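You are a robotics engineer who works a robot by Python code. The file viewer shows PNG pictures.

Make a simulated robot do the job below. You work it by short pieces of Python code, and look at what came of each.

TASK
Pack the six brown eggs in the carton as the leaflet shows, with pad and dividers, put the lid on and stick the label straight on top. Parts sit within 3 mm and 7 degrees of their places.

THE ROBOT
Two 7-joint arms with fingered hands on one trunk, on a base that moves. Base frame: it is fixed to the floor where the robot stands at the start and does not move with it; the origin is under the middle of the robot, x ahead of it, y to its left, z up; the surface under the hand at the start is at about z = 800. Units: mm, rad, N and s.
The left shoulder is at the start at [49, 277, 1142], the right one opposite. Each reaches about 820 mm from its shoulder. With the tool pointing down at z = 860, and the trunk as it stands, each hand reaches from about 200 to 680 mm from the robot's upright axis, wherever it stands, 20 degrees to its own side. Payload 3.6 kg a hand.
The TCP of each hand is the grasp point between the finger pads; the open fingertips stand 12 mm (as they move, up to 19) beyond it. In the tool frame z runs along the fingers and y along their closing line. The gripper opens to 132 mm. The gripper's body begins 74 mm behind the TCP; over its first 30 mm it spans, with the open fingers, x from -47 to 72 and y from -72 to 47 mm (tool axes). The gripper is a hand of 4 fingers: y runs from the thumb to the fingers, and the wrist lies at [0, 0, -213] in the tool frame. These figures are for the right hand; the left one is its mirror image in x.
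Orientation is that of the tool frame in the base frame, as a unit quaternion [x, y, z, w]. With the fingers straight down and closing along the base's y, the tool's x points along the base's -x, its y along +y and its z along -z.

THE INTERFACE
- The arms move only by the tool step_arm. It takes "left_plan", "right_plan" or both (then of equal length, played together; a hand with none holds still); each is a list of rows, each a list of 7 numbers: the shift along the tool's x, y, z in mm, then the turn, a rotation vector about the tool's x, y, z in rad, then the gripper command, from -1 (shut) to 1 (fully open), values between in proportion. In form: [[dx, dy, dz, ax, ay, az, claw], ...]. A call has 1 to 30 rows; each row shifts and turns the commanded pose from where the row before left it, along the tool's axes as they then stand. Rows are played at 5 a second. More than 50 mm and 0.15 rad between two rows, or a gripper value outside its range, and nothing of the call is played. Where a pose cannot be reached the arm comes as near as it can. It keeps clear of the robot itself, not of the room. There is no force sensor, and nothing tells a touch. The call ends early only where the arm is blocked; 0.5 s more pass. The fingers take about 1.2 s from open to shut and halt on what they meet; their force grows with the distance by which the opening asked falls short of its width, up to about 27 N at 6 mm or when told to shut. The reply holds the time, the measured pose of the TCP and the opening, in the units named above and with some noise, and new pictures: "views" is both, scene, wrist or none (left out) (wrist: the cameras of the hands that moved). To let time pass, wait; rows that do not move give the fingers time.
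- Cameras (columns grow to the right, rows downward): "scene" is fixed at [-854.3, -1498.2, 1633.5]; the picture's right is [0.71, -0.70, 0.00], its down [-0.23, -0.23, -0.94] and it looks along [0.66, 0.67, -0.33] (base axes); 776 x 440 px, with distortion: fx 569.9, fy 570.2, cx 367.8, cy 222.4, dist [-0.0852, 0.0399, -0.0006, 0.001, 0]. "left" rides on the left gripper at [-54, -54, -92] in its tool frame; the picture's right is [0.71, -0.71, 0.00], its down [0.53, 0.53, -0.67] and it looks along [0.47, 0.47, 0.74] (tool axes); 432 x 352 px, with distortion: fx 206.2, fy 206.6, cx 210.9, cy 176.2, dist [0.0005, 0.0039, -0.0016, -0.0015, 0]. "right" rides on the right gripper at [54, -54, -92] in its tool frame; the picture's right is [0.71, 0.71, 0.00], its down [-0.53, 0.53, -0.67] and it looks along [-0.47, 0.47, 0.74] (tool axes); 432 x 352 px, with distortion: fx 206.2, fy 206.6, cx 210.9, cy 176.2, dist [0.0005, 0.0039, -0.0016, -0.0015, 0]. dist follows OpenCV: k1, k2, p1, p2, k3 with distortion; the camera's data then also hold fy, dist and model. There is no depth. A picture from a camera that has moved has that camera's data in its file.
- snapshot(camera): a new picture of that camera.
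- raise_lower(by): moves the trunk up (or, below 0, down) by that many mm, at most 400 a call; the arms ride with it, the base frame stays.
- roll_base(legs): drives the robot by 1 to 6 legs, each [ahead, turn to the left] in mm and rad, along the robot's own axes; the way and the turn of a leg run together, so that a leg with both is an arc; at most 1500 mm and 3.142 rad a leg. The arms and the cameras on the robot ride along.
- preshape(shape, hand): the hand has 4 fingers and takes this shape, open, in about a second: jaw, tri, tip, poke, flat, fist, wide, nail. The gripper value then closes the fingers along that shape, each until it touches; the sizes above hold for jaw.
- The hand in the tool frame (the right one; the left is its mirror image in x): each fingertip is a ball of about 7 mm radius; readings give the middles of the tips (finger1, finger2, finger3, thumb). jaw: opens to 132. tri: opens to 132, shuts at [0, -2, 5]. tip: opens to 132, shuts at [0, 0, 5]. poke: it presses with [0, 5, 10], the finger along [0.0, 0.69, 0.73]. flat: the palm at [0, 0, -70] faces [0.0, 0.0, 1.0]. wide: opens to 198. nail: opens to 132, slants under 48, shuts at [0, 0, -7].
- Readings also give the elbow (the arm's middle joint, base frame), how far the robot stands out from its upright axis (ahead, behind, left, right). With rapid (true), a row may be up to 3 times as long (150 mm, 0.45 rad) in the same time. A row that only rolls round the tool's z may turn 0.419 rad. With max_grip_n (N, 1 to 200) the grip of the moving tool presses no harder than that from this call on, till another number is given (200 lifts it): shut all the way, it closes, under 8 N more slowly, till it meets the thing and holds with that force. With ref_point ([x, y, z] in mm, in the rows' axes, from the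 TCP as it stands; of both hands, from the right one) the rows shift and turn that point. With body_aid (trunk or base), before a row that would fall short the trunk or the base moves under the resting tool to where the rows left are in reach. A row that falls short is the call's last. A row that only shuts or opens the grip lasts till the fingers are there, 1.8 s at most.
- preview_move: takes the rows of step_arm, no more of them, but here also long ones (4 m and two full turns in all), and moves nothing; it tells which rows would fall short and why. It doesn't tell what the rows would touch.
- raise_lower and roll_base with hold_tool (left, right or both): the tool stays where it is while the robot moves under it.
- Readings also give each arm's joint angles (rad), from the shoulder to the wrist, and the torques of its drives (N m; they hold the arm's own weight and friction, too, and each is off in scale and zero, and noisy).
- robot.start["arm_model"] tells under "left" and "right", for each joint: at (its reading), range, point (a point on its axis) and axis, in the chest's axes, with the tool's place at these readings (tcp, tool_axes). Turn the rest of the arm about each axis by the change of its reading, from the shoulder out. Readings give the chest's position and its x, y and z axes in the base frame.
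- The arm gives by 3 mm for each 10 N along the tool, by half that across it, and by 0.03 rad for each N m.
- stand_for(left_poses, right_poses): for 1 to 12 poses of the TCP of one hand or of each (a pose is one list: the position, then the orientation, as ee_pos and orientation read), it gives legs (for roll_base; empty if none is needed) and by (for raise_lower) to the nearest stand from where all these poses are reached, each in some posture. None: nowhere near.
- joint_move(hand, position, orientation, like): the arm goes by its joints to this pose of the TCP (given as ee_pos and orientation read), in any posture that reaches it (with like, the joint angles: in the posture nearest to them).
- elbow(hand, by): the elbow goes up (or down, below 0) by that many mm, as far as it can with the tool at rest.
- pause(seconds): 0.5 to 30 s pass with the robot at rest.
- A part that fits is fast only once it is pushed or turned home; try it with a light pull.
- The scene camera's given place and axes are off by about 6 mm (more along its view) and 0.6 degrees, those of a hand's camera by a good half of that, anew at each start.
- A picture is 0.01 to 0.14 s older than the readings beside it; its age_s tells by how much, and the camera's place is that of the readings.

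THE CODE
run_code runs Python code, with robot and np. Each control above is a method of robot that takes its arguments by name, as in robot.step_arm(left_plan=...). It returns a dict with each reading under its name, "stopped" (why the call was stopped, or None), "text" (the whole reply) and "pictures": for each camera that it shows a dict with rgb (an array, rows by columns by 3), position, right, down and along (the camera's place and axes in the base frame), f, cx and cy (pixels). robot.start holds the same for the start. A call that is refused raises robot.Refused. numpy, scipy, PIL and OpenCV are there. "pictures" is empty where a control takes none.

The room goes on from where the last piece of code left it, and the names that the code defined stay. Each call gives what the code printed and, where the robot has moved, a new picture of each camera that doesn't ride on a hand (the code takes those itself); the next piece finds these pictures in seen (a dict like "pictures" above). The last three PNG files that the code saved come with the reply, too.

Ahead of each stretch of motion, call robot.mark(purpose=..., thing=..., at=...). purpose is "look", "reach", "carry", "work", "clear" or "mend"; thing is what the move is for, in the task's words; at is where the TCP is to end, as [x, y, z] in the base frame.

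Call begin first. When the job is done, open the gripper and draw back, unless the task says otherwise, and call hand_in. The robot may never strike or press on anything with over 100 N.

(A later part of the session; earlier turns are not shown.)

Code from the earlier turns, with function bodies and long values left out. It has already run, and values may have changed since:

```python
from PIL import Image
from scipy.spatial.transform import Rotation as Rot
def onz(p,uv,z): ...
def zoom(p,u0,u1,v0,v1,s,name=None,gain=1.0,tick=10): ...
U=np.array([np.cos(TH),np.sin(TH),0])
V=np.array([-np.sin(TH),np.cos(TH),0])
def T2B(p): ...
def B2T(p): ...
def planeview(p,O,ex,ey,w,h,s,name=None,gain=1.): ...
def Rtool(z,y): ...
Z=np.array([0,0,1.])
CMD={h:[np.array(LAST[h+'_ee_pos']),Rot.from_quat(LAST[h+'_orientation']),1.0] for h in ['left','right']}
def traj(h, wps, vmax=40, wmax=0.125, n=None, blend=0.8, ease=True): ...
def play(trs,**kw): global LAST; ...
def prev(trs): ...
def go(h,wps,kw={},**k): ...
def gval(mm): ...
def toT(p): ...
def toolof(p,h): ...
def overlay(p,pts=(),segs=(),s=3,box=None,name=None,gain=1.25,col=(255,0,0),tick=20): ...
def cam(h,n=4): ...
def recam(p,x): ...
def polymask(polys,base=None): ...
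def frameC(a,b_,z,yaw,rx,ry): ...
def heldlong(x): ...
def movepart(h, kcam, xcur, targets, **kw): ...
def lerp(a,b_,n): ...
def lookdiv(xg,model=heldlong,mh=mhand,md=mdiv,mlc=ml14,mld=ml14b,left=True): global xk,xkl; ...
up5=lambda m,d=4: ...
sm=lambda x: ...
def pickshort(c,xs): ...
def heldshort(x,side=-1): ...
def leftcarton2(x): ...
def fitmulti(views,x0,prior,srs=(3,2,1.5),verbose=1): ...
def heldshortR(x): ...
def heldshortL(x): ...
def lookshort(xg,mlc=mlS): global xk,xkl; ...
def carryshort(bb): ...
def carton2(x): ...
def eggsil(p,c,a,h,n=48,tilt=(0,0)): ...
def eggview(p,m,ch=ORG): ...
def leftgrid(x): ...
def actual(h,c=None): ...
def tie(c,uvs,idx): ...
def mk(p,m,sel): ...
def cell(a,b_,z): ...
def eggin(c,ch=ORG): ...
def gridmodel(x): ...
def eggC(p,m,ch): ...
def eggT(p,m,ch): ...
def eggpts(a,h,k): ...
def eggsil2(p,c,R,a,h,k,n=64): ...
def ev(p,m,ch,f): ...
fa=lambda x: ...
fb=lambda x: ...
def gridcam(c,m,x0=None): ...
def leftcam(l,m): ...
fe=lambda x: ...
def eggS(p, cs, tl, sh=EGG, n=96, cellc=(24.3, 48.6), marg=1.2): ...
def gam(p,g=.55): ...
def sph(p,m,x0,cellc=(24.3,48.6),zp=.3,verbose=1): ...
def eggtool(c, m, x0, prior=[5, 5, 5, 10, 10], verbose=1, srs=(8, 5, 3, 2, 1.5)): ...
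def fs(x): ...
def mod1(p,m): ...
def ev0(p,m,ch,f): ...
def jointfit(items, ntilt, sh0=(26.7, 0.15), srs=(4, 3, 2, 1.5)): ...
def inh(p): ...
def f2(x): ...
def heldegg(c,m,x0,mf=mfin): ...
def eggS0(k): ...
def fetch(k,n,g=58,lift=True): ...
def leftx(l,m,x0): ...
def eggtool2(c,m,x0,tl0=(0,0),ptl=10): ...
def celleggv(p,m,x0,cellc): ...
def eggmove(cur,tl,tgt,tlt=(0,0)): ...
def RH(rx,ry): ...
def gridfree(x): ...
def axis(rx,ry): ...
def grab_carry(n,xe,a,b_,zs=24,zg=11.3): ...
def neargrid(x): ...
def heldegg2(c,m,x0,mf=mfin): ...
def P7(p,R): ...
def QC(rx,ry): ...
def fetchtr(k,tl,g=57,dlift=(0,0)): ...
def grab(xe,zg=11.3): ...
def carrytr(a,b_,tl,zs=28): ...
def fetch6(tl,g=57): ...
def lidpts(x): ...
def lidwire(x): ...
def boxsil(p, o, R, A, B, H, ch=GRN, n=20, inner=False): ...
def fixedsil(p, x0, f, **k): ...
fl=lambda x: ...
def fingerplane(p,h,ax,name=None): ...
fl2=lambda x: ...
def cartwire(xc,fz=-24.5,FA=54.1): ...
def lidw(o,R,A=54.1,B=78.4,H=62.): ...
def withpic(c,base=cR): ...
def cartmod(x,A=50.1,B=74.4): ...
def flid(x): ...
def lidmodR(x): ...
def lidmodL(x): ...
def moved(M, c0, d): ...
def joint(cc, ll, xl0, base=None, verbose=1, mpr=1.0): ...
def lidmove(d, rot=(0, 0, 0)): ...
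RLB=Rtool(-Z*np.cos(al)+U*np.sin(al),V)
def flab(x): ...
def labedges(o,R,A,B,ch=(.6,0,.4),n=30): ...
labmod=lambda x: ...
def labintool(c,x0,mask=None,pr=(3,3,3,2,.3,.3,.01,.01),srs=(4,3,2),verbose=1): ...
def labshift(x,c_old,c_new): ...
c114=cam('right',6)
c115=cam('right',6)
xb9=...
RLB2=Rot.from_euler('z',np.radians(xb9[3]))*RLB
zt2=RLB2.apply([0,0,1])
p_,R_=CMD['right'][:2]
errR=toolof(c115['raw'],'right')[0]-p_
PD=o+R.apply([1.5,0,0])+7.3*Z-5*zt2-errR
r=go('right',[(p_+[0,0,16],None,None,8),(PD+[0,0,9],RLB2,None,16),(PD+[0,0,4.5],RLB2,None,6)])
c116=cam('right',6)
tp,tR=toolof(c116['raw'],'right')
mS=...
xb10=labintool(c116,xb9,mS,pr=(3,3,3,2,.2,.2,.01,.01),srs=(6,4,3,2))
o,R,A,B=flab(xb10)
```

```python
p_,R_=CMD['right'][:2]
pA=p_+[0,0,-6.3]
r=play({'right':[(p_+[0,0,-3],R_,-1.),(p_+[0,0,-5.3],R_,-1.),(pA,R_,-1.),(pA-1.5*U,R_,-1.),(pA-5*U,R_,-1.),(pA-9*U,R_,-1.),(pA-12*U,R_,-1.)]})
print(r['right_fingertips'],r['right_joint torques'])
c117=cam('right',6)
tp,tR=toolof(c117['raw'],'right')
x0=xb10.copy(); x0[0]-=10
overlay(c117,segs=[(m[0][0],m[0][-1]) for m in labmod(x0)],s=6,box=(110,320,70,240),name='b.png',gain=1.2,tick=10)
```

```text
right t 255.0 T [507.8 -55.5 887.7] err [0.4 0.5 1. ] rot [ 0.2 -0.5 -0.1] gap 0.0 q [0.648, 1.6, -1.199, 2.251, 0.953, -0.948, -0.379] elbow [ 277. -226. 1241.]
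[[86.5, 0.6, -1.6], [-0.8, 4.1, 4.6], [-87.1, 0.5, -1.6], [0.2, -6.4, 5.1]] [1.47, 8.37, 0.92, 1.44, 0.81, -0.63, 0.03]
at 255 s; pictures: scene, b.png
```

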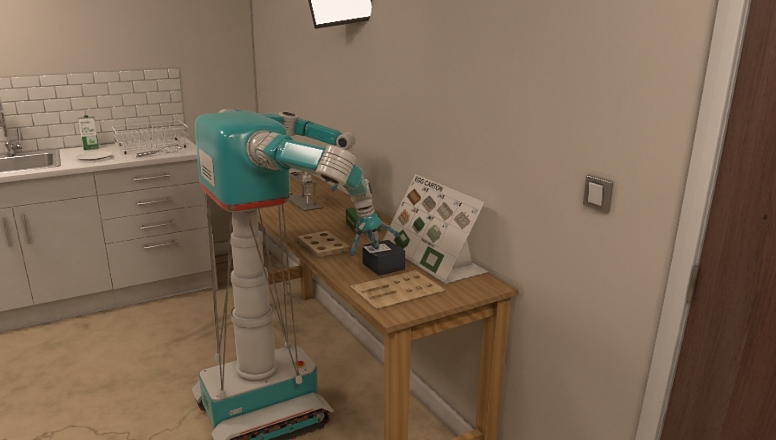

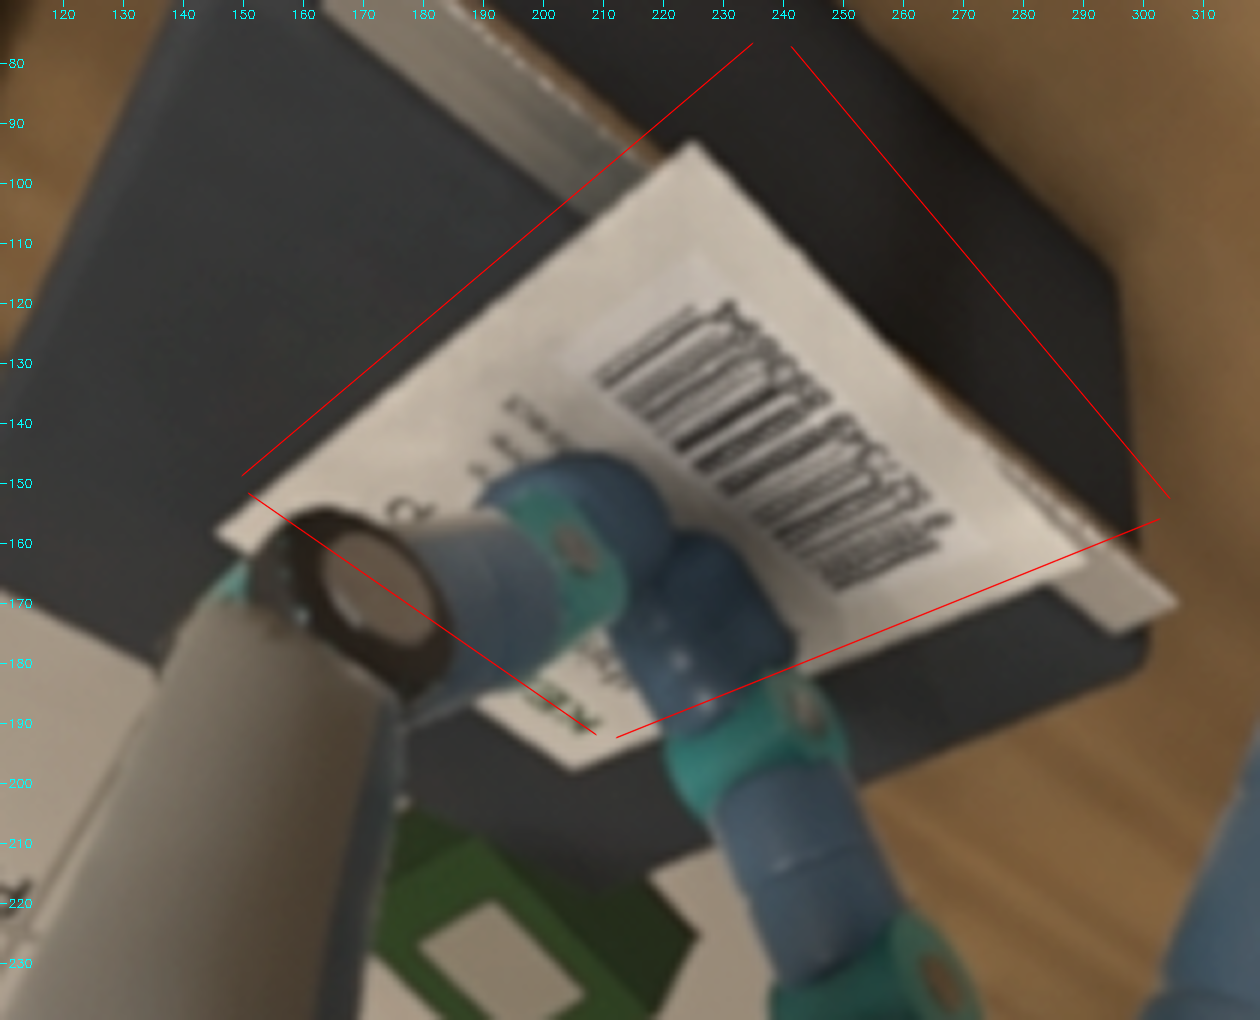

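```python
xb11=labintool(c117,xb10,mS,pr=(3,3,3,2,.5,.5,.01,.01),srs=(6,4,3,2))
o,R,A,B=flab(xb11)
for q in ([0,-5.2,5],[0,5.2,5]): print(R.inv().apply(tp+tR.apply(q)-o).round(1))
def regview(c,x,z=0):
    o,R,A,B=flab(x)
    return planeview(c,o+R.apply([60,70,z]),-R.apply([0,1,0]),-R.apply([1,0,0]),140,130,5,None,1.5)
Image.fromarray(np.hstack([regview(c116,xb10),regview(c117,xb11)])).save('a.png')
zoom(c117,200,320,60,190,9,'b.png',1.3,10)
```

```text
fit [516.77 -56.12 874.31  -6.71  -0.05  -0.28  40.18  30.22] sd [0.15 0.09 0.2  0.09 0.19 0.15 0.01 0.01] [(28, -0.0), (2, 0.0), (30, 0.0), (15, -0.0)]
tcp [507.3 -55.8 888.7] [array([ 22.6, -29.3,   8.8]), array([22.8, 30.7,  8.8])]
[-8.1 -6.   9.6]
[-8.   4.4  9.6]
at 255 s; pictures: a.png, b.png
```

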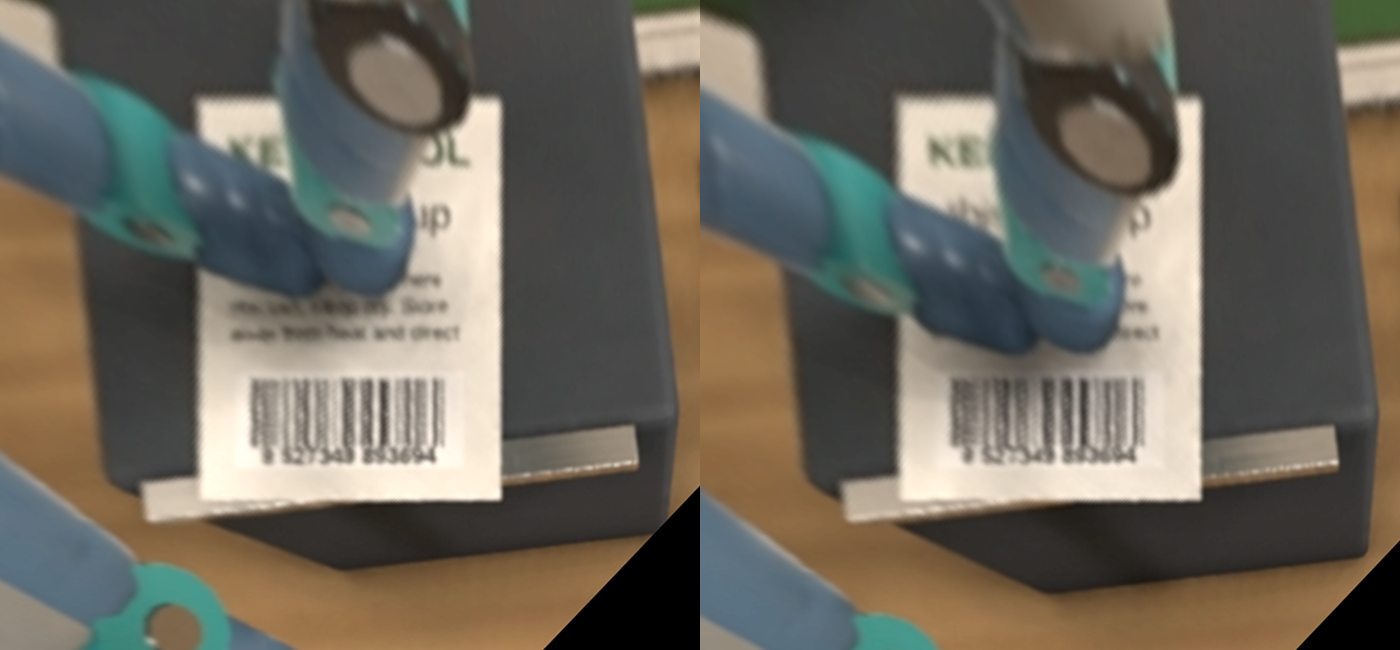

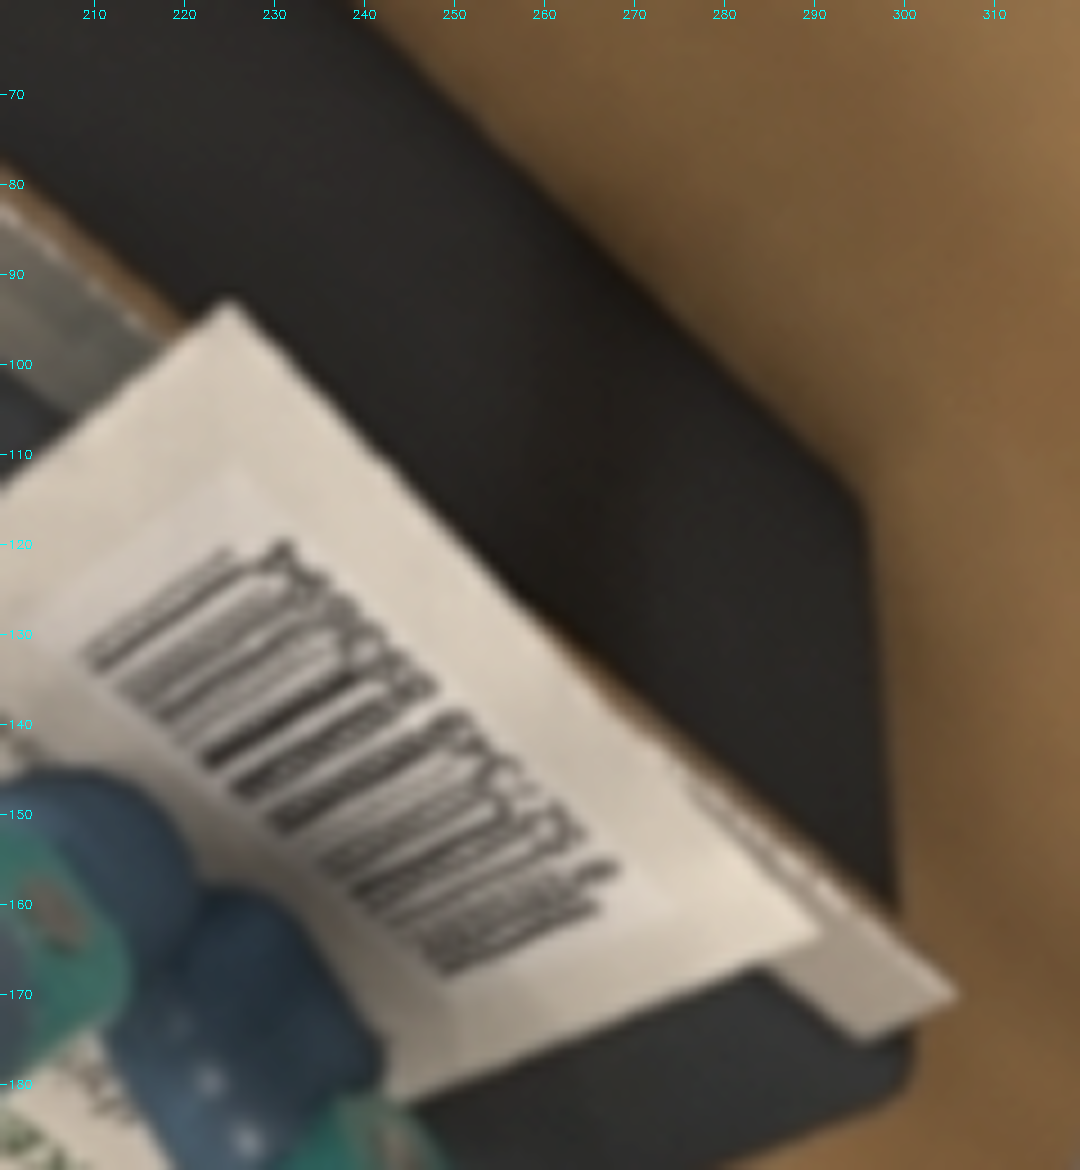

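```python
p_,R_=CMD['right'][:2]; pc=B2T(p_); print(pc)
# tip middle now: 8 mm in front of the label's middle, actual lags the command by about 2 mm in u
errR=(toolof(c116['raw'],'right')[0]+T2B([517.3,-55.9,891.]))/2-(pA+[0,0,6.3]); print(B2T(errR+T2B([0,0,0])))
lab=np.array([516.2,-56.8])
PB=T2B([lab[0]+40.5+12.5-1.3+2.5,lab[1]+.5+.8,pc[2]+.7])
robot.mark(purpose='mend',thing='label',at=[float(v) for v in PB-34*U])
r=go('right',[(p_+[0,0,10],None,None,6),(PB+[0,0,9],RLB,None,18),(PB,RLB,None,5)])
print(r['right_fingertips'],r['right_joint torques'])
c118=cam('right',6)
tp,tR=toolof(c118['raw'],'right')
overlay(c118,segs=[(m[0][0],m[0][-1]) for m in labmod(xb11)],s=4,box=(120,400,0,260),name='b.png',gain=1.2,tick=10)
```

```text
[507.38776589 -56.04228049 886.65315147]
[-2.92724982 -0.89541362 -1.41365034]
right t 257.0 T [567.3 -54.5 888.7] err [-3.1  1.   1.3] rot [ 0.3  0.4 -0.5] gap 0.0 q [0.749, 1.48, -1.187, 2.039, 1.121, -0.965, -0.663] elbow [ 311. -218. 1224.]
[[96.3, 0.0, -10.3], [-0.8, 4.1, 4.6], [-87.1, 0.5, -1.6], [0.2, -6.4, 5.1]] [6.73, 7.29, 4.52, -1.03, -0.96, 0.43, 0.04]
at 257 s; pictures: scene, b.png
```

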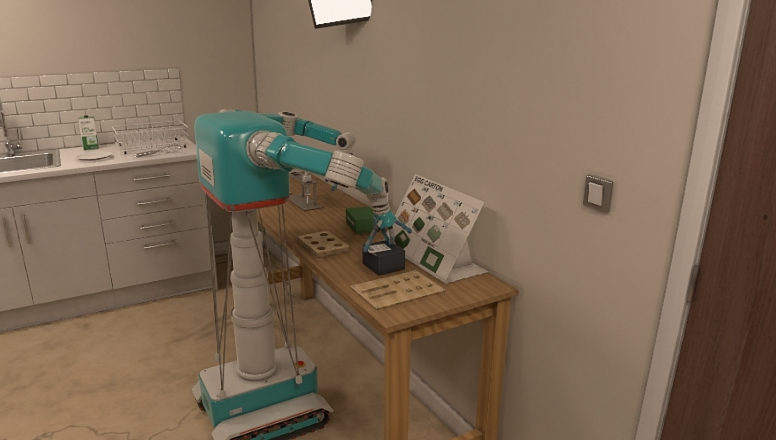

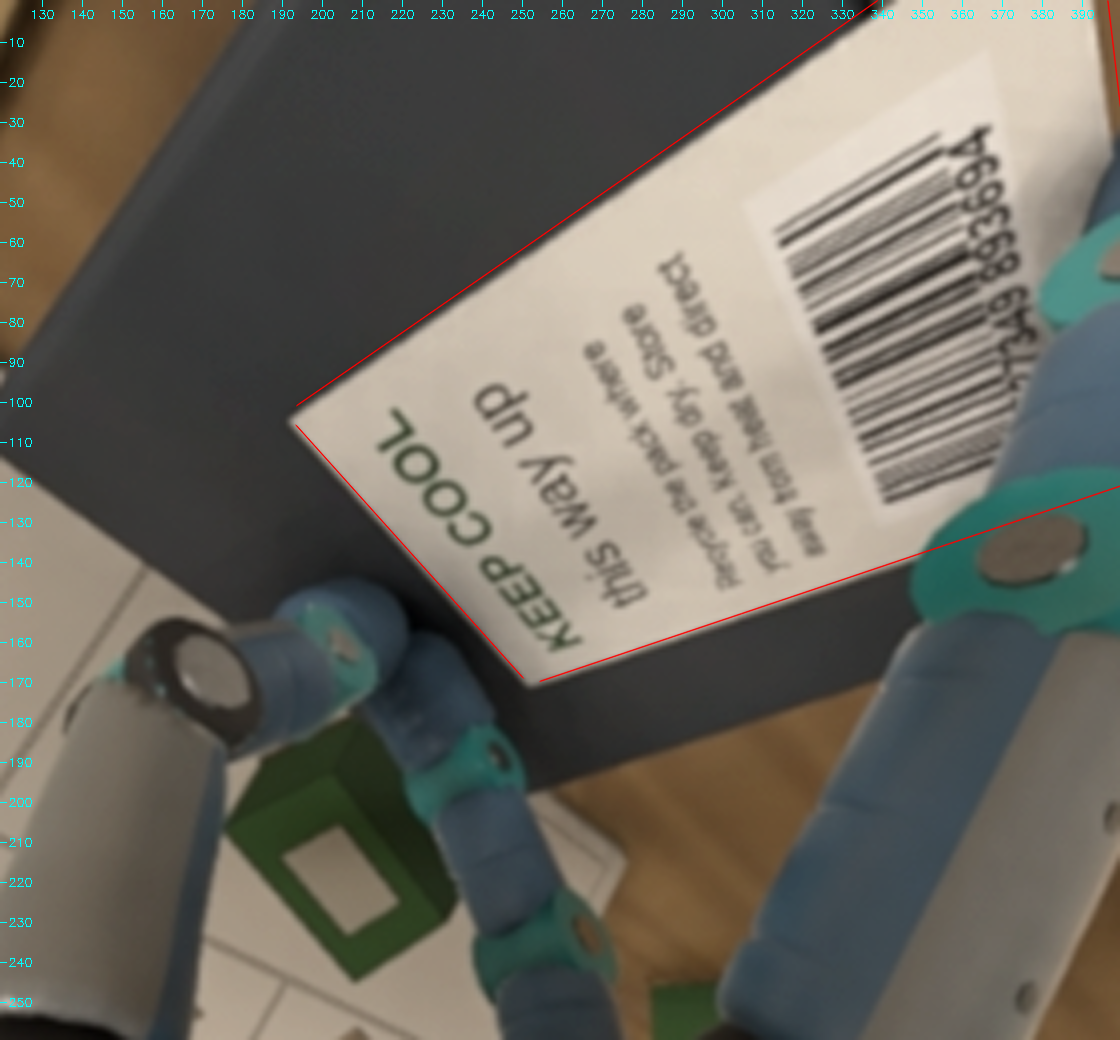

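```python
mS2=polymask([[(146,163),(160,151),(186,152),(195,143),(212,141),(225,155),(236,160),(248,180),(256,200),(275,240),(100,240)],[(432,0),(396,35),(390,55),(375,70),(378,95),(362,120),(344,135),(344,160),(300,250),(432,352)]])
xb12=labintool(c118,xb11,mS2,pr=(3,3,3,2,.2,.2,.01,.01),srs=(6,4,3,2))
o,R,A,B=flab(xb12)
for q in ([0,-5.2,5],[0,5.2,5],[96.3,0,-10.3]): print(R.inv().apply(tp+tR.apply(q)-o).round(1), B2T(tp+tR.apply(q)).round(1))
zoom(c118,300,432,0,130,8,'a.png',1.2,10)
```

```text
fit [517.61 -55.25 874.    -6.61   0.01  -0.2   40.18  30.22] sd [0.04 0.04 0.08 0.07 0.08 0.15 0.01 0.01] [(6, 0.0), (30, 0.0), (26, -0.0), (21, -0.0)]
tcp [567.  -54.  888.5] [array([ 82.5, -28.2,  -6.8]), array([76.1, 31.4, -4.9])]
[50.7  1.9  9.5] [568.2 -59.2 883.6]
[49.6 12.2  9.5] [568.3 -48.8 883.7]
[-46.3  -3.5   0. ] [471.2 -53.4 873.9]
at 257 s; pictures: a.png
```

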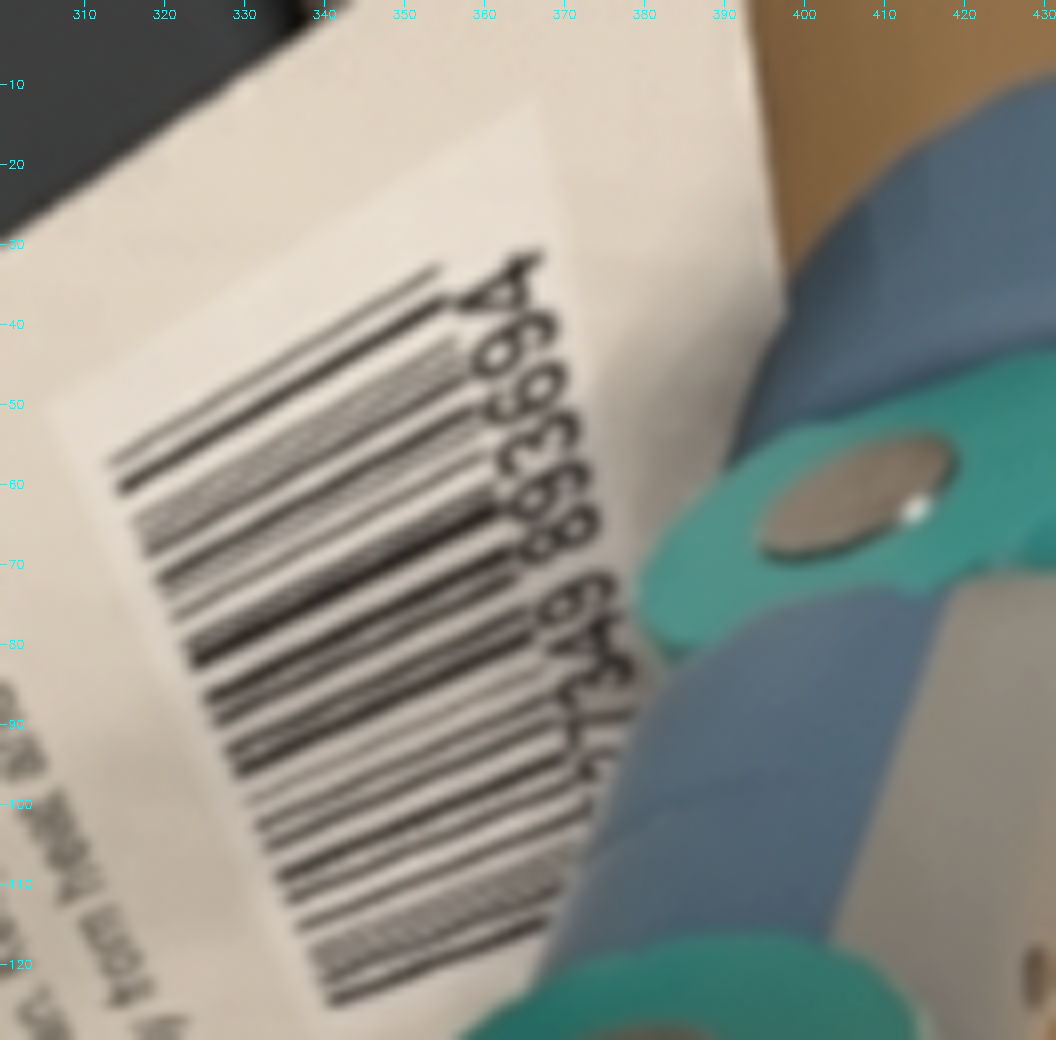

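```python
p_,R_=CMD['right'][:2]
al=np.radians(-2); RUP=Rtool(-Z*np.cos(al)+U*np.sin(al),V)
tipc=p_+R_.apply([0,0,5])
pn=tipc+[0,0,2.0]-RUP.apply([0,0,5])-1.3*V-1.5*U
tr=traj('right',[(p_+[0,0,3]-1*U,None,None,6),(pn,RUP,None)],wmax=.08)
prev({'right':tr})
r=play({'right':tr})
print(r['right_fingertips'],r['right_joint torques'])
c119=cam('right',6)
tp,tR=toolof(c119['raw'],'right')
xb13=labintool(c119,xb12,mS2,pr=(3,3,3,2,.2,.2,.01,.01),srs=(8,6,4,3,2))
o,R,A,B=flab(xb13)
for q in ([0,-5.2,5],[0,5.2,5],r['right_fingertips'][0]): print(R.inv().apply(tp+tR.apply(q)-o).round(1), B2T(tp+tR.apply(q)).round(1))
overlay(c119,segs=[(m[0][0],m[0][-1]) for m in labmod(xb13)],s=4,box=(120,432,0,260),name='b.png',gain=1.2,tick=10)
```

```text
6 every row is in reach
right fingertips at the last pose, as now bent (base frame): [[438.0, -185.0, 902.0], [532.0, -208.0, 883.0], [614.0, -237.0, 887.0], [529.0, -218.0, 883.0]]
right t 258.5 T [569.5 -55.8 887.8] err [-0.9  1.  -1.7] rot [ 0.1 -0.  -0.2] gap 0.0 q [0.869, 1.356, -1.203, 1.813, 1.445, -1.229, -0.897] elbow [ 346. -201. 1208.]
[[86.3, 0.2, -3.1], [-0.8, 4.1, 4.6], [-87.1, 0.5, -1.6], [0.2, -6.4, 5.1]] [7.39, 8.04, 3.88, 0.59, 0.15, -0.63, 0.09]
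fit [514.34 -56.21 873.6   -6.71   0.05  -0.15  40.18  30.22] sd [0.04 0.04 0.07 0.07 0.1  0.15 0.01 0.01] [(11, -0.0), (30, 0.0), (26, -0.0), (26, -0.0)]
tcp [566.  -56.9 888.1] [array([ 83.3, -26.2,  17.4]), array([76.6, 33.5, 17.2])]
[51.8  0.1  9.3] [565.8 -62.1 883.1]
[50.7 10.5  9.3] [565.8 -51.7 883.1]
[-34.2  -4.1  20.6] [479.8 -56.3 894.1]
at 259 s; pictures: scene, b.png
```

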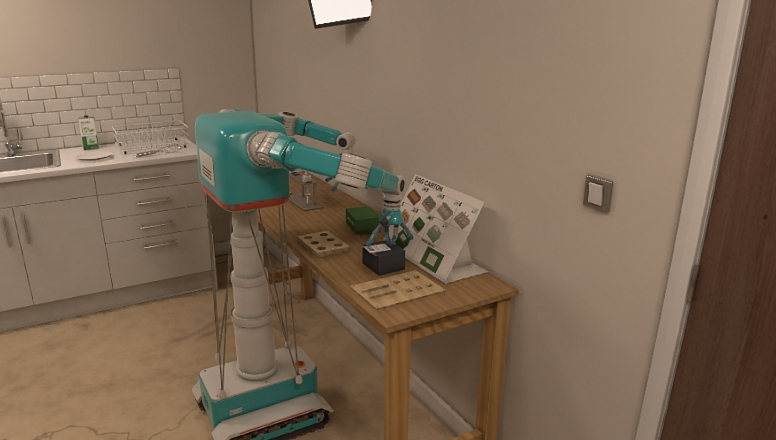

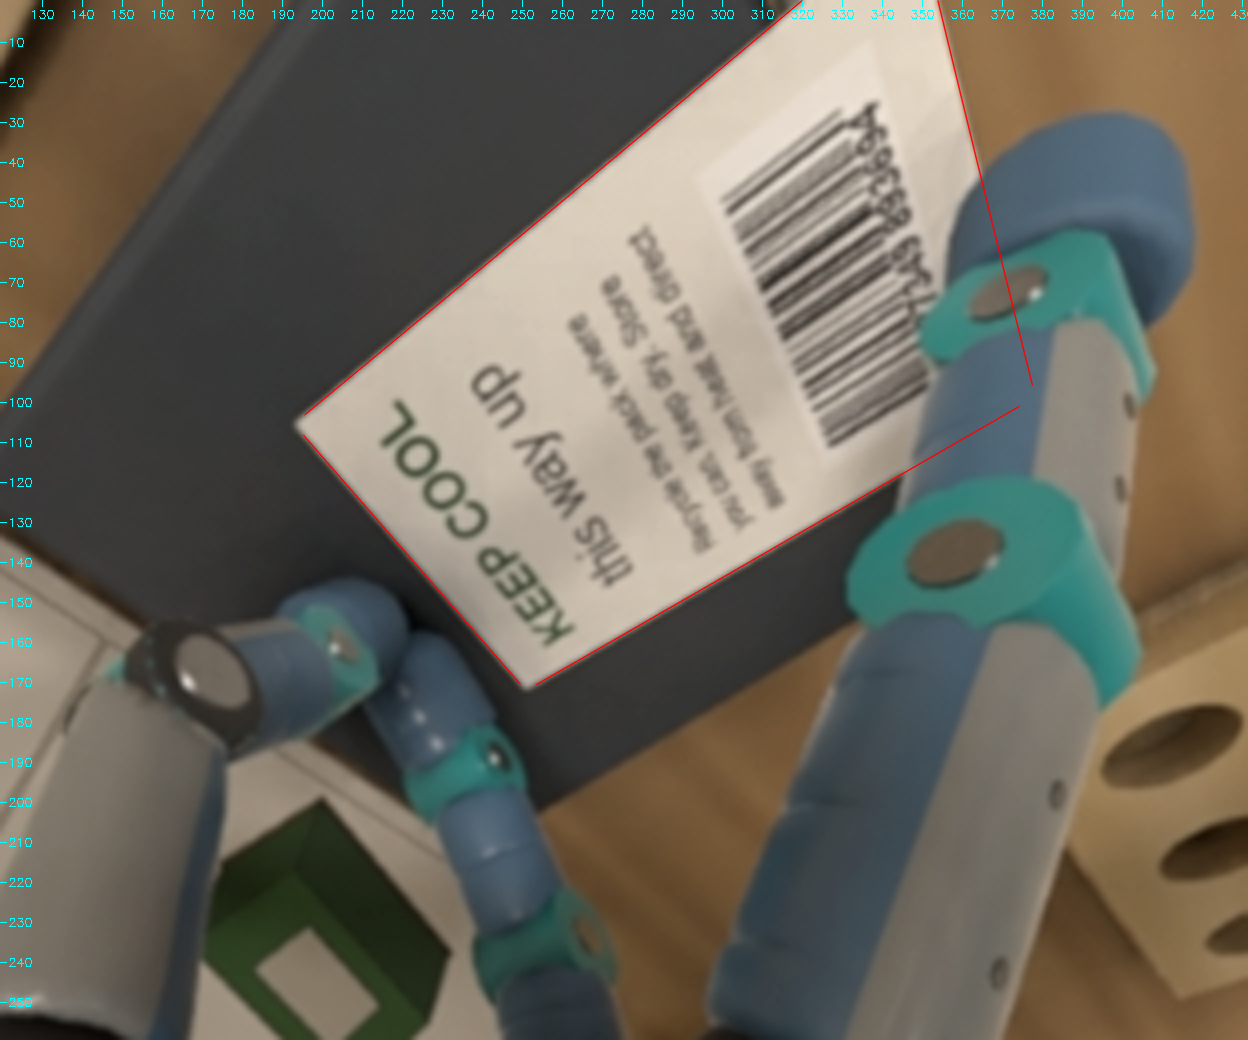

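```python
p_,R_=CMD['right'][:2]
pA=p_+[0,0,-2.8]
r=play({'right':[(p_+[0,0,-1.6]-.5*U,R_,-1.),(pA-2*U,R_,-1.),(pA-6*U,R_,-1.),(pA-10*U,R_,-1.),(pA-14*U,R_,-1.),(pA-18*U,R_,-1.)]})
print(r['right_fingertips'],r['right_joint torques'])
c120=cam('right',6)
tp,tR=toolof(c120['raw'],'right')
overlay(c120,segs=[(m[0][0],m[0][-1]) for m in labmod(xb13)],s=4,box=(120,432,0,260),name='b.png',gain=1.2,tick=10)
```

```text
right t 260.2 T [549.6 -55.6 887.5] err [-2.7  1.2  0.8] rot [-0.  -0.3 -0.5] gap 0.0 q [0.841, 1.398, -1.203, 1.883, 1.428, -1.21, -0.862] elbow [ 339. -207. 1215.]
[[86.2, 0.3, -1.8], [-0.8, 4.1, 4.6], [-87.1, 0.5, -1.6], [0.2, -6.4, 5.1]] [5.93, 8.15, 3.42, 0.74, 0.01, -0.12, 0.08]
at 260 s; pictures: scene, b.png
```

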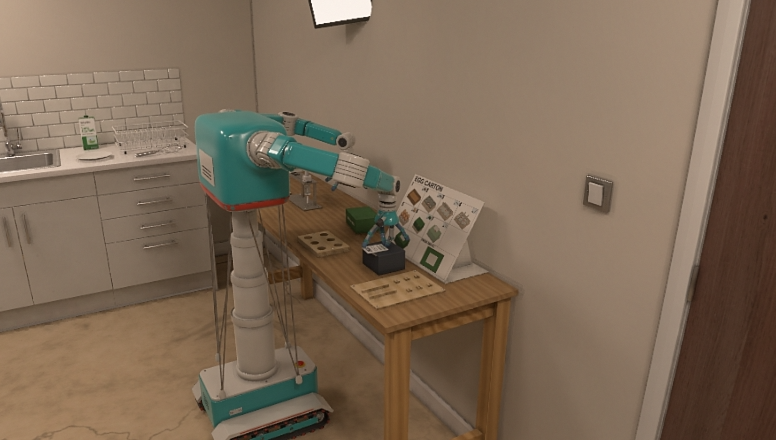

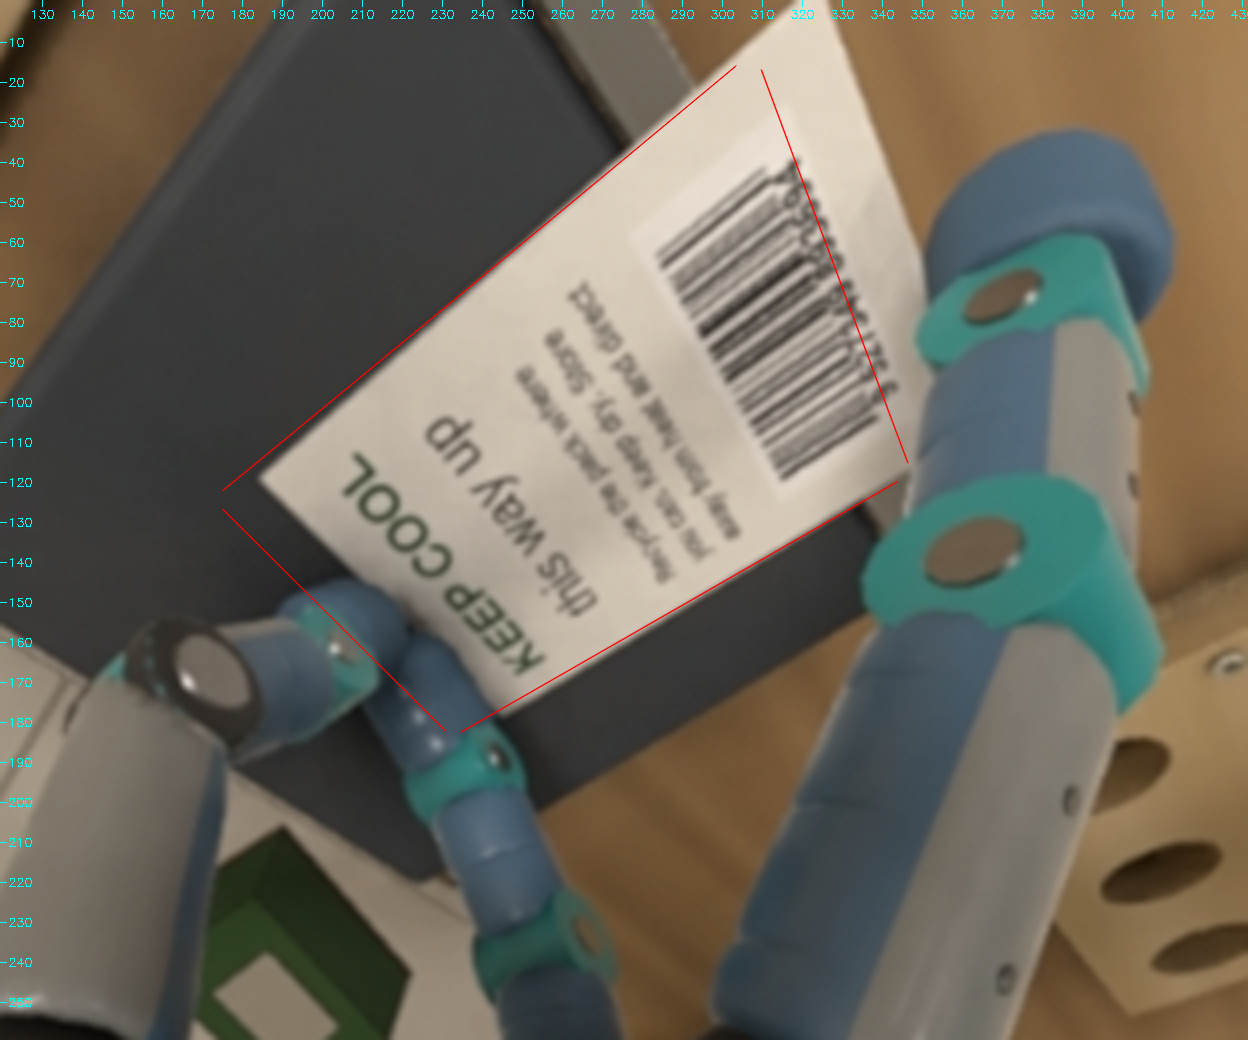

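```python
mS3=polymask([[(146,163),(160,151),(186,152),(195,143),(212,141),(225,155),(236,160),(248,180),(256,200),(275,240),(100,240)],[(432,20),(370,28),(347,58),(345,120),(330,140),(330,160),(295,250),(432,352)]])
x0=xb13.copy(); x0[0]-=9
xb14=labintool(c120,x0,mS3,pr=(3,3,3,2,.2,.2,.01,.01),srs=(8,6,4,3,2))
o,R,A,B=flab(xb14)
for q in ([0,-5.2,5],[0,5.2,5],r['right_fingertips'][0]): print(R.inv().apply(tp+tR.apply(q)-o).round(1), B2T(tp+tR.apply(q)).round(1))
# bar's front and dispenser's front in the same picture
for q in [(292,21),(277,37),(281,0),(252,0),(338,127)]: print(q,B2T(onz(c120,q,xb14[2]-.8)).round(1))
overlay(c120,segs=[(m[0][0],m[0][-1]) for m in labmod(xb14)],s=4,box=(120,432,0,260),name='b.png',gain=1.2,tick=10)
```

```text
fit [506.04 -55.02 873.73  -4.56   0.15  -0.12  40.18  30.22] sd [0.04 0.04 0.08 0.08 0.09 0.16 0.01 0.01] [(14, 0.0), (9, 0.0), (29, 0.0), (25, -0.0)]
tcp [549.7 -55.9 888. ] [array([ 74.3, -27.3,  16.8]), array([69.9, 32.6, 16.7])]
[43.9 -2.5  9.1] [549.5 -61.1 883. ]
[43.1  7.8  9.1] [549.6 -50.7 883. ]
[-42.2  -3.3  19. ] [463.7 -55.  892.7]
(292, 21) [[477.1 -83.6 872.9]]
(277, 37) [[484.9 -83.4 872.9]]
(281, 0) [[476.7 -92.9 872.9]]
(252, 0) [[ 485.1 -101.3  872.9]]
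(338, 127) [[484.2 -19.2 872.9]]
at 260 s; pictures: b.png
```

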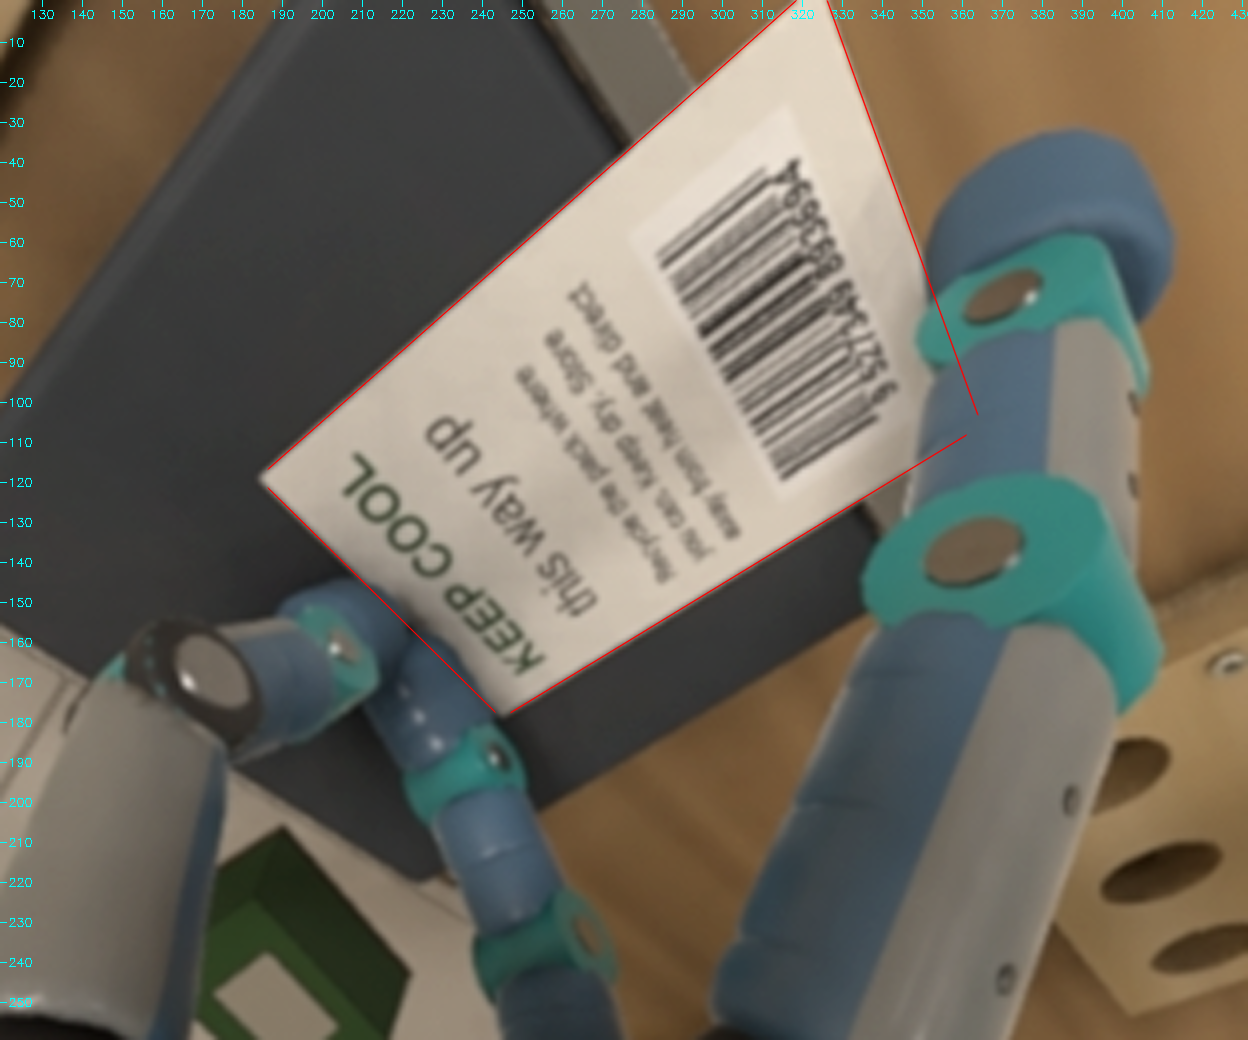

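```python
p_,R_=CMD['right'][:2]
r=play({'right':[(p_-d*U,R_,-1.) for d in (2.5,6,9.5,12.5,14.2,15.)]})
print(r['right_fingertips'],r['right_joint torques'])
c121=cam('right',6)
tp,tR=toolof(c121['raw'],'right')
x0=labshift(xb14,c120,c121); x0[3]+=2
xb15=labintool(c121,x0,mS3,pr=(3,3,3,3,1,1,.01,.01),srs=(8,6,4,3,2))
o,R,A,B=flab(xb15)
for q in ([0,-5.2,5],[0,5.2,5]): print(R.inv().apply(tp+tR.apply(q)-o).round(1), B2T(tp+tR.apply(q)).round(1))
overlay(c121,segs=[(m[0][0],m[0][-1]) for m in labmod(xb15)],s=4,box=(120,432,0,260),name='b.png',gain=1.2,tick=10)
```

```text
right t 261.6 T [538.7 -56.2 888. ] err [1.3 0.6 1.3] rot [-0.  -0.4 -0.4] gap 0.0 q [0.82, 1.431, -1.203, 1.939, 1.412, -1.189, -0.838] elbow [ 330. -211. 1222.]
[[86.2, 0.3, -1.8], [-0.8, 4.1, 4.6], [-87.1, 0.5, -1.6], [0.2, -6.4, 5.1]] [4.04, 7.98, 2.06, 1.5, 0.61, -0.89, 0.11]
fit [495.02 -54.54 873.95  -0.57   0.14  -0.34  40.18  30.22] sd [0.05 0.05 0.09 0.11 0.11 0.25 0.01 0.01] [(14, -0.0), (8, -0.0), (29, -0.0), (26, -0.0)]
tcp [538.3 -56.2 888.2] [array([ 71.9, -28.5,  16.5]), array([71.7, 31.5, 16.4])]
[43.2 -6.4  9. ] [538.1 -61.4 883.2]
[43.2  4.   9. ] [538.2 -51.  883.2]
at 262 s; pictures: scene, b.png
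```

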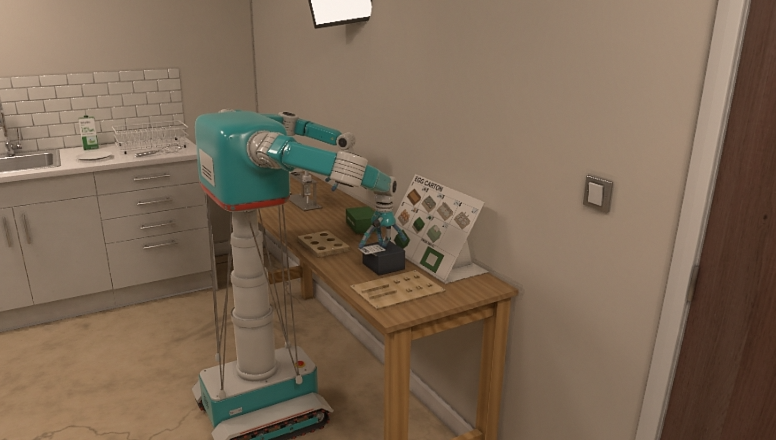

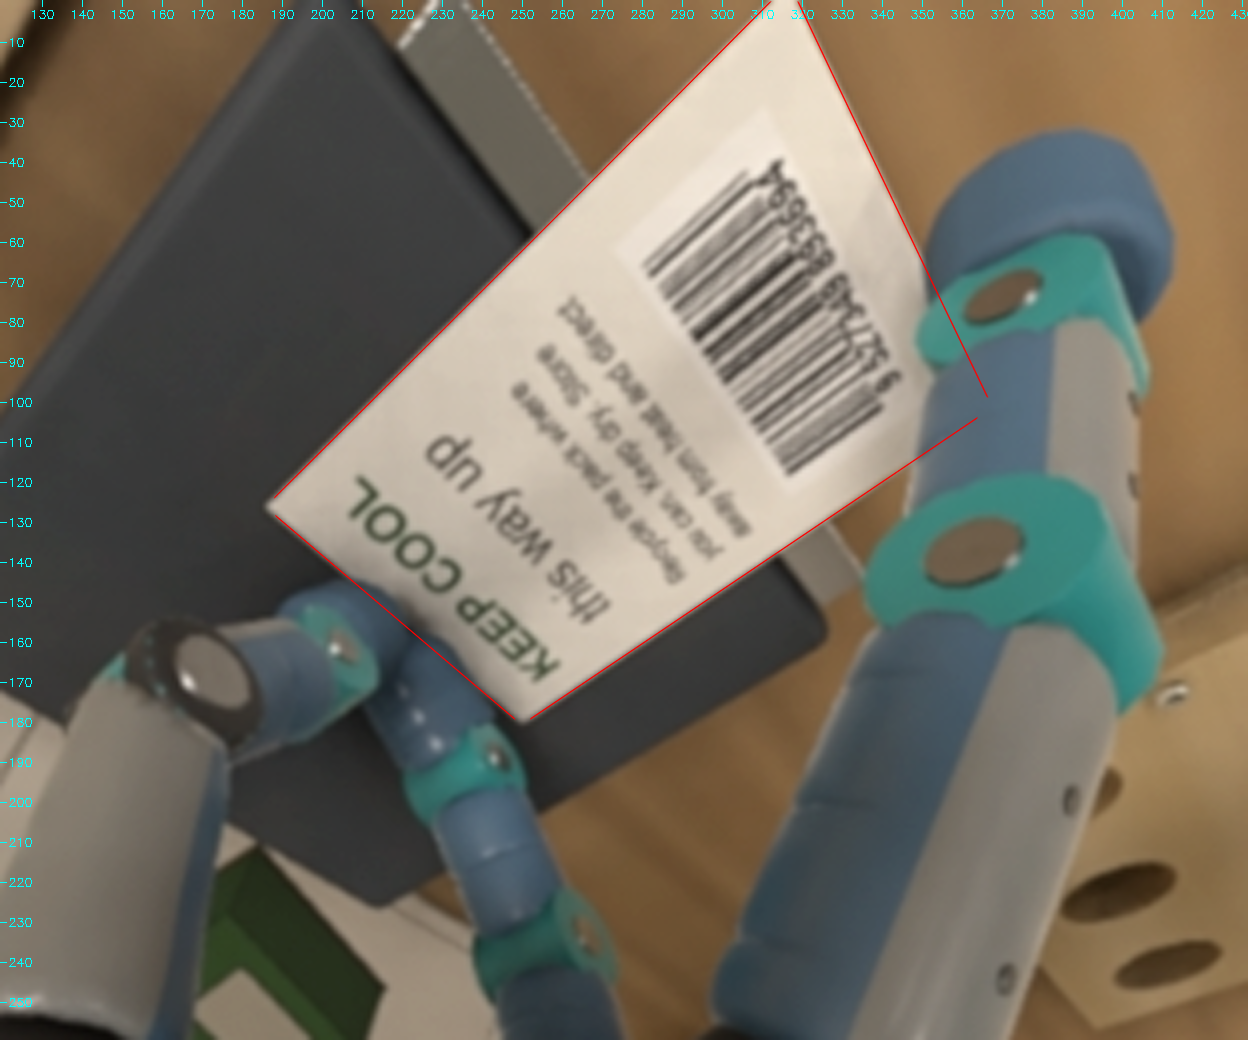

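```python
for q in [(267,45),(253,59),(327,130),(314,138)]: print(q,B2T(onz(c121,q,xb15[2]-.8)).round(1))
p_,R_=CMD['right'][:2]
al=np.radians(10); RLC=Rtool(-Z*np.cos(al)+U*np.sin(al),V); zt=RLC.apply([0,0,1])
errR=T2B([-2.2,.4,-1.4])-T2B([0,0,0])
PG2=T2B([490.8-26,-54.6,874.2])-5*zt-errR
robot.mark(purpose='reach',thing='label',at=[float(v) for v in PG2])
tr=[(p_-2*U,R_,-1.),(p_-4*U,R_,-1.),(p_-4*U,R_,-1.),(p_-1.5*U+1.5*Z,R_,-1.),(p_+0.5*U+5*Z,R_,-1.)]
CMD0=list(CMD['right']); CMD['right']=list(tr[-1])
tr+=traj('right',[(p_+14*Z-5*U,None,-.9,9),(PG2-19*zt,RLC,gval(84),18)])
CMD['right']=CMD0
r=play({'right':tr},max_grip_n=2)
print(r['right_fingertips'],r['right_joint torques'])
c122=cam('right',6)
tp,tR=toolof(c122['raw'],'right')
x0=xb15.copy(); x0[0]-=4
xb16=labintool(c122,x0,None,pr=(3,3,3,3,1,1,.01,.01),srs=(8,6,4,3,2))
overlay(c122,segs=[(m[0][0],m[0][-1]) for m in labmod(xb16)],s=6,box=(110,300,70,240),name='b.png',gain=1.2,tick=10)
```

```text
(267, 45) [[478.4 -84.5 873.2]]
(253, 59) [[486.4 -84.6 873.2]]
(327, 130) [[478.3 -22.7 873.2]]
(314, 138) [[486.4 -23.3 873.2]]
right t 264.5 T [461.2 -54.  897.5] err [-1.7  1.  -1.7] rot [ 0.1 -0.2 -0.4] gap 76.6 q [0.614, 1.709, -1.204, 2.351, 1.049, -0.922, -0.529] elbow [ 258. -230. 1268.]
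[[95.2, 0.3, -8.7], [-0.1, 43.7, 6.0], [-95.8, 0.0, -9.2], [0.0, -44.7, 5.9]] [4.67, 8.98, 3.69, 0.79, -0.05, -0.1, 0.03]
fit [489.62 -54.52 873.76  -0.57  -0.11  -0.21  40.18  30.22] sd [0.14 0.08 0.17 0.07 0.14 0.11 0.01 0.01] [(30, 0.0), (30, 0.0), (30, -0.0), (30, -0.0)]
tcp [459.4 -55.2 897.2] [array([  3. , -29.1,  23.3]), array([ 2.9, 30.9, 23.5])]
at 264 s; pictures: scene, b.png
```

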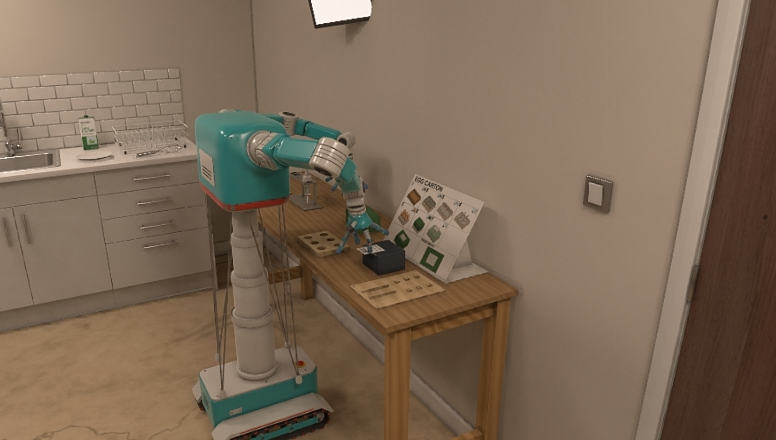

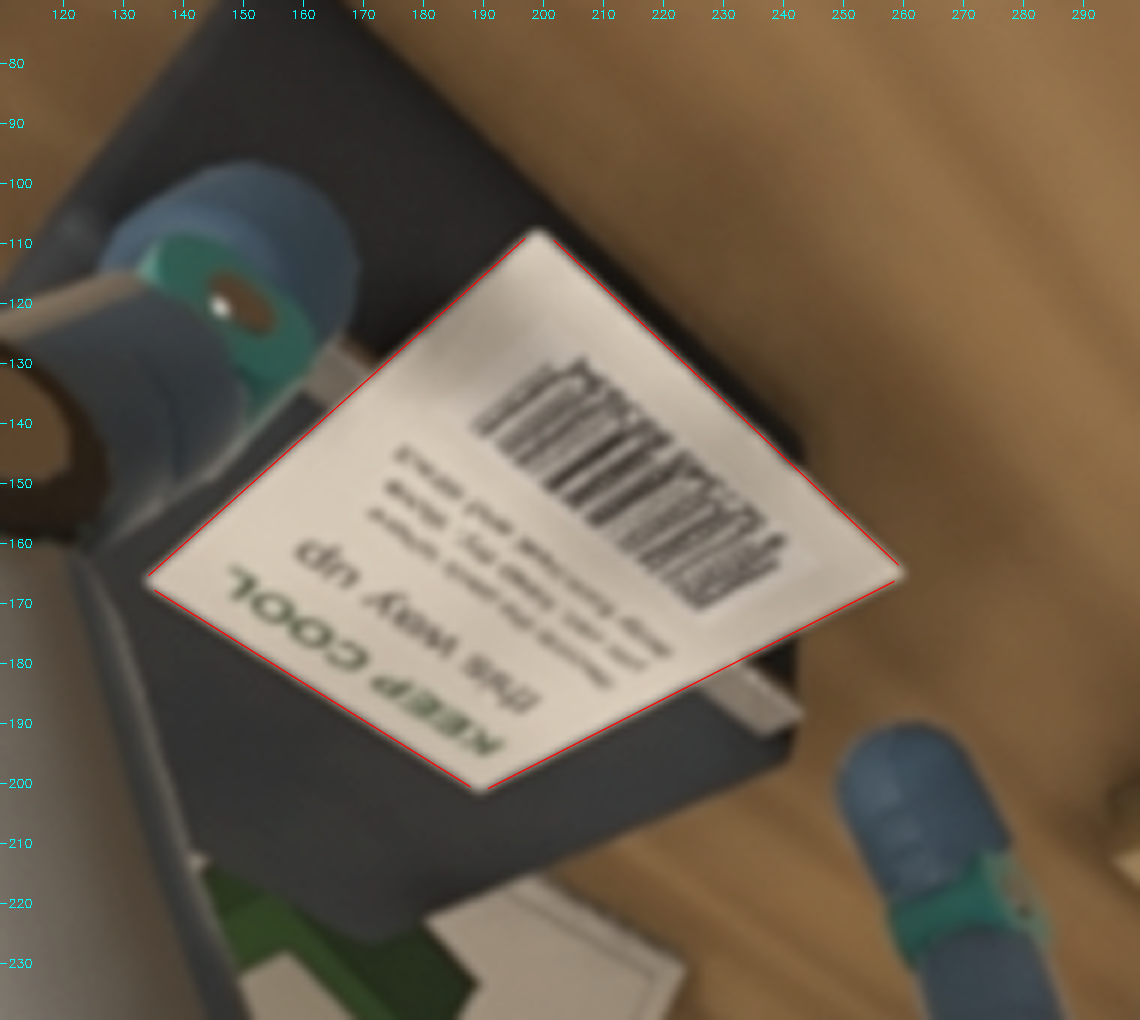

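```python
pg=CMD['right'][0]+RLC.apply([-.5,1.2,18.8])
r=go('right',[(pg,RLC,None)],n=5)
print(r['right_fingertips'])
c123=cam('right',6)
xb17=labintool(c123,xb16,None,pr=(3,3,3,2,.3,.3,.01,.01),srs=(6,4,3,2))
tp,tR=toolof(c123['raw'],'right')
o,R,A,B=flab(xb17)
for q in r['right_fingertips']: print(R.inv().apply(tp+tR.apply(q)-o).round(1))
overlay(c123,pts=[tp+tR.apply(q) for q in r['right_fingertips']],segs=[(m[0][0],m[0][-1]) for m in labmod(xb17)],s=6,box=(110,300,80,240),name='b.png',gain=1.2)
```

```text
right t 266.0 T [462.9 -52.1 879.1] err [-3.7  1.7 -1.7] rot [ 0.1 -0.2 -0.3] gap 84.6 q [0.593, 1.649, -1.216, 2.313, 0.997, -0.925, -0.508] elbow [ 263. -230. 1251.]
[[95.2, 0.3, -8.7], [0.5, 48.9, 5.3], [-95.8, 0.0, -9.2], [0.3, -48.4, 5.8]]
fit [490.04 -54.2  874.69  -0.54  -0.03  -0.14  40.18  30.22] sd [0.13 0.08 0.14 0.07 0.12 0.08 0.01 0.01] [(30, 0.0), (28, -0.0), (27, -0.0), (30, -0.0)]
tcp [463.2 -52.  879.6] [array([  3. , -32. ,   4.5]), array([ 2.9, 28. ,  4.6])]
[-122.1    2.    -2.9]
[-26.5  50.9  -0.3]
[65.9  2.1 30.5]
[-26.  -46.4  -0.9]
at 266 s; pictures: scene, b.png
```

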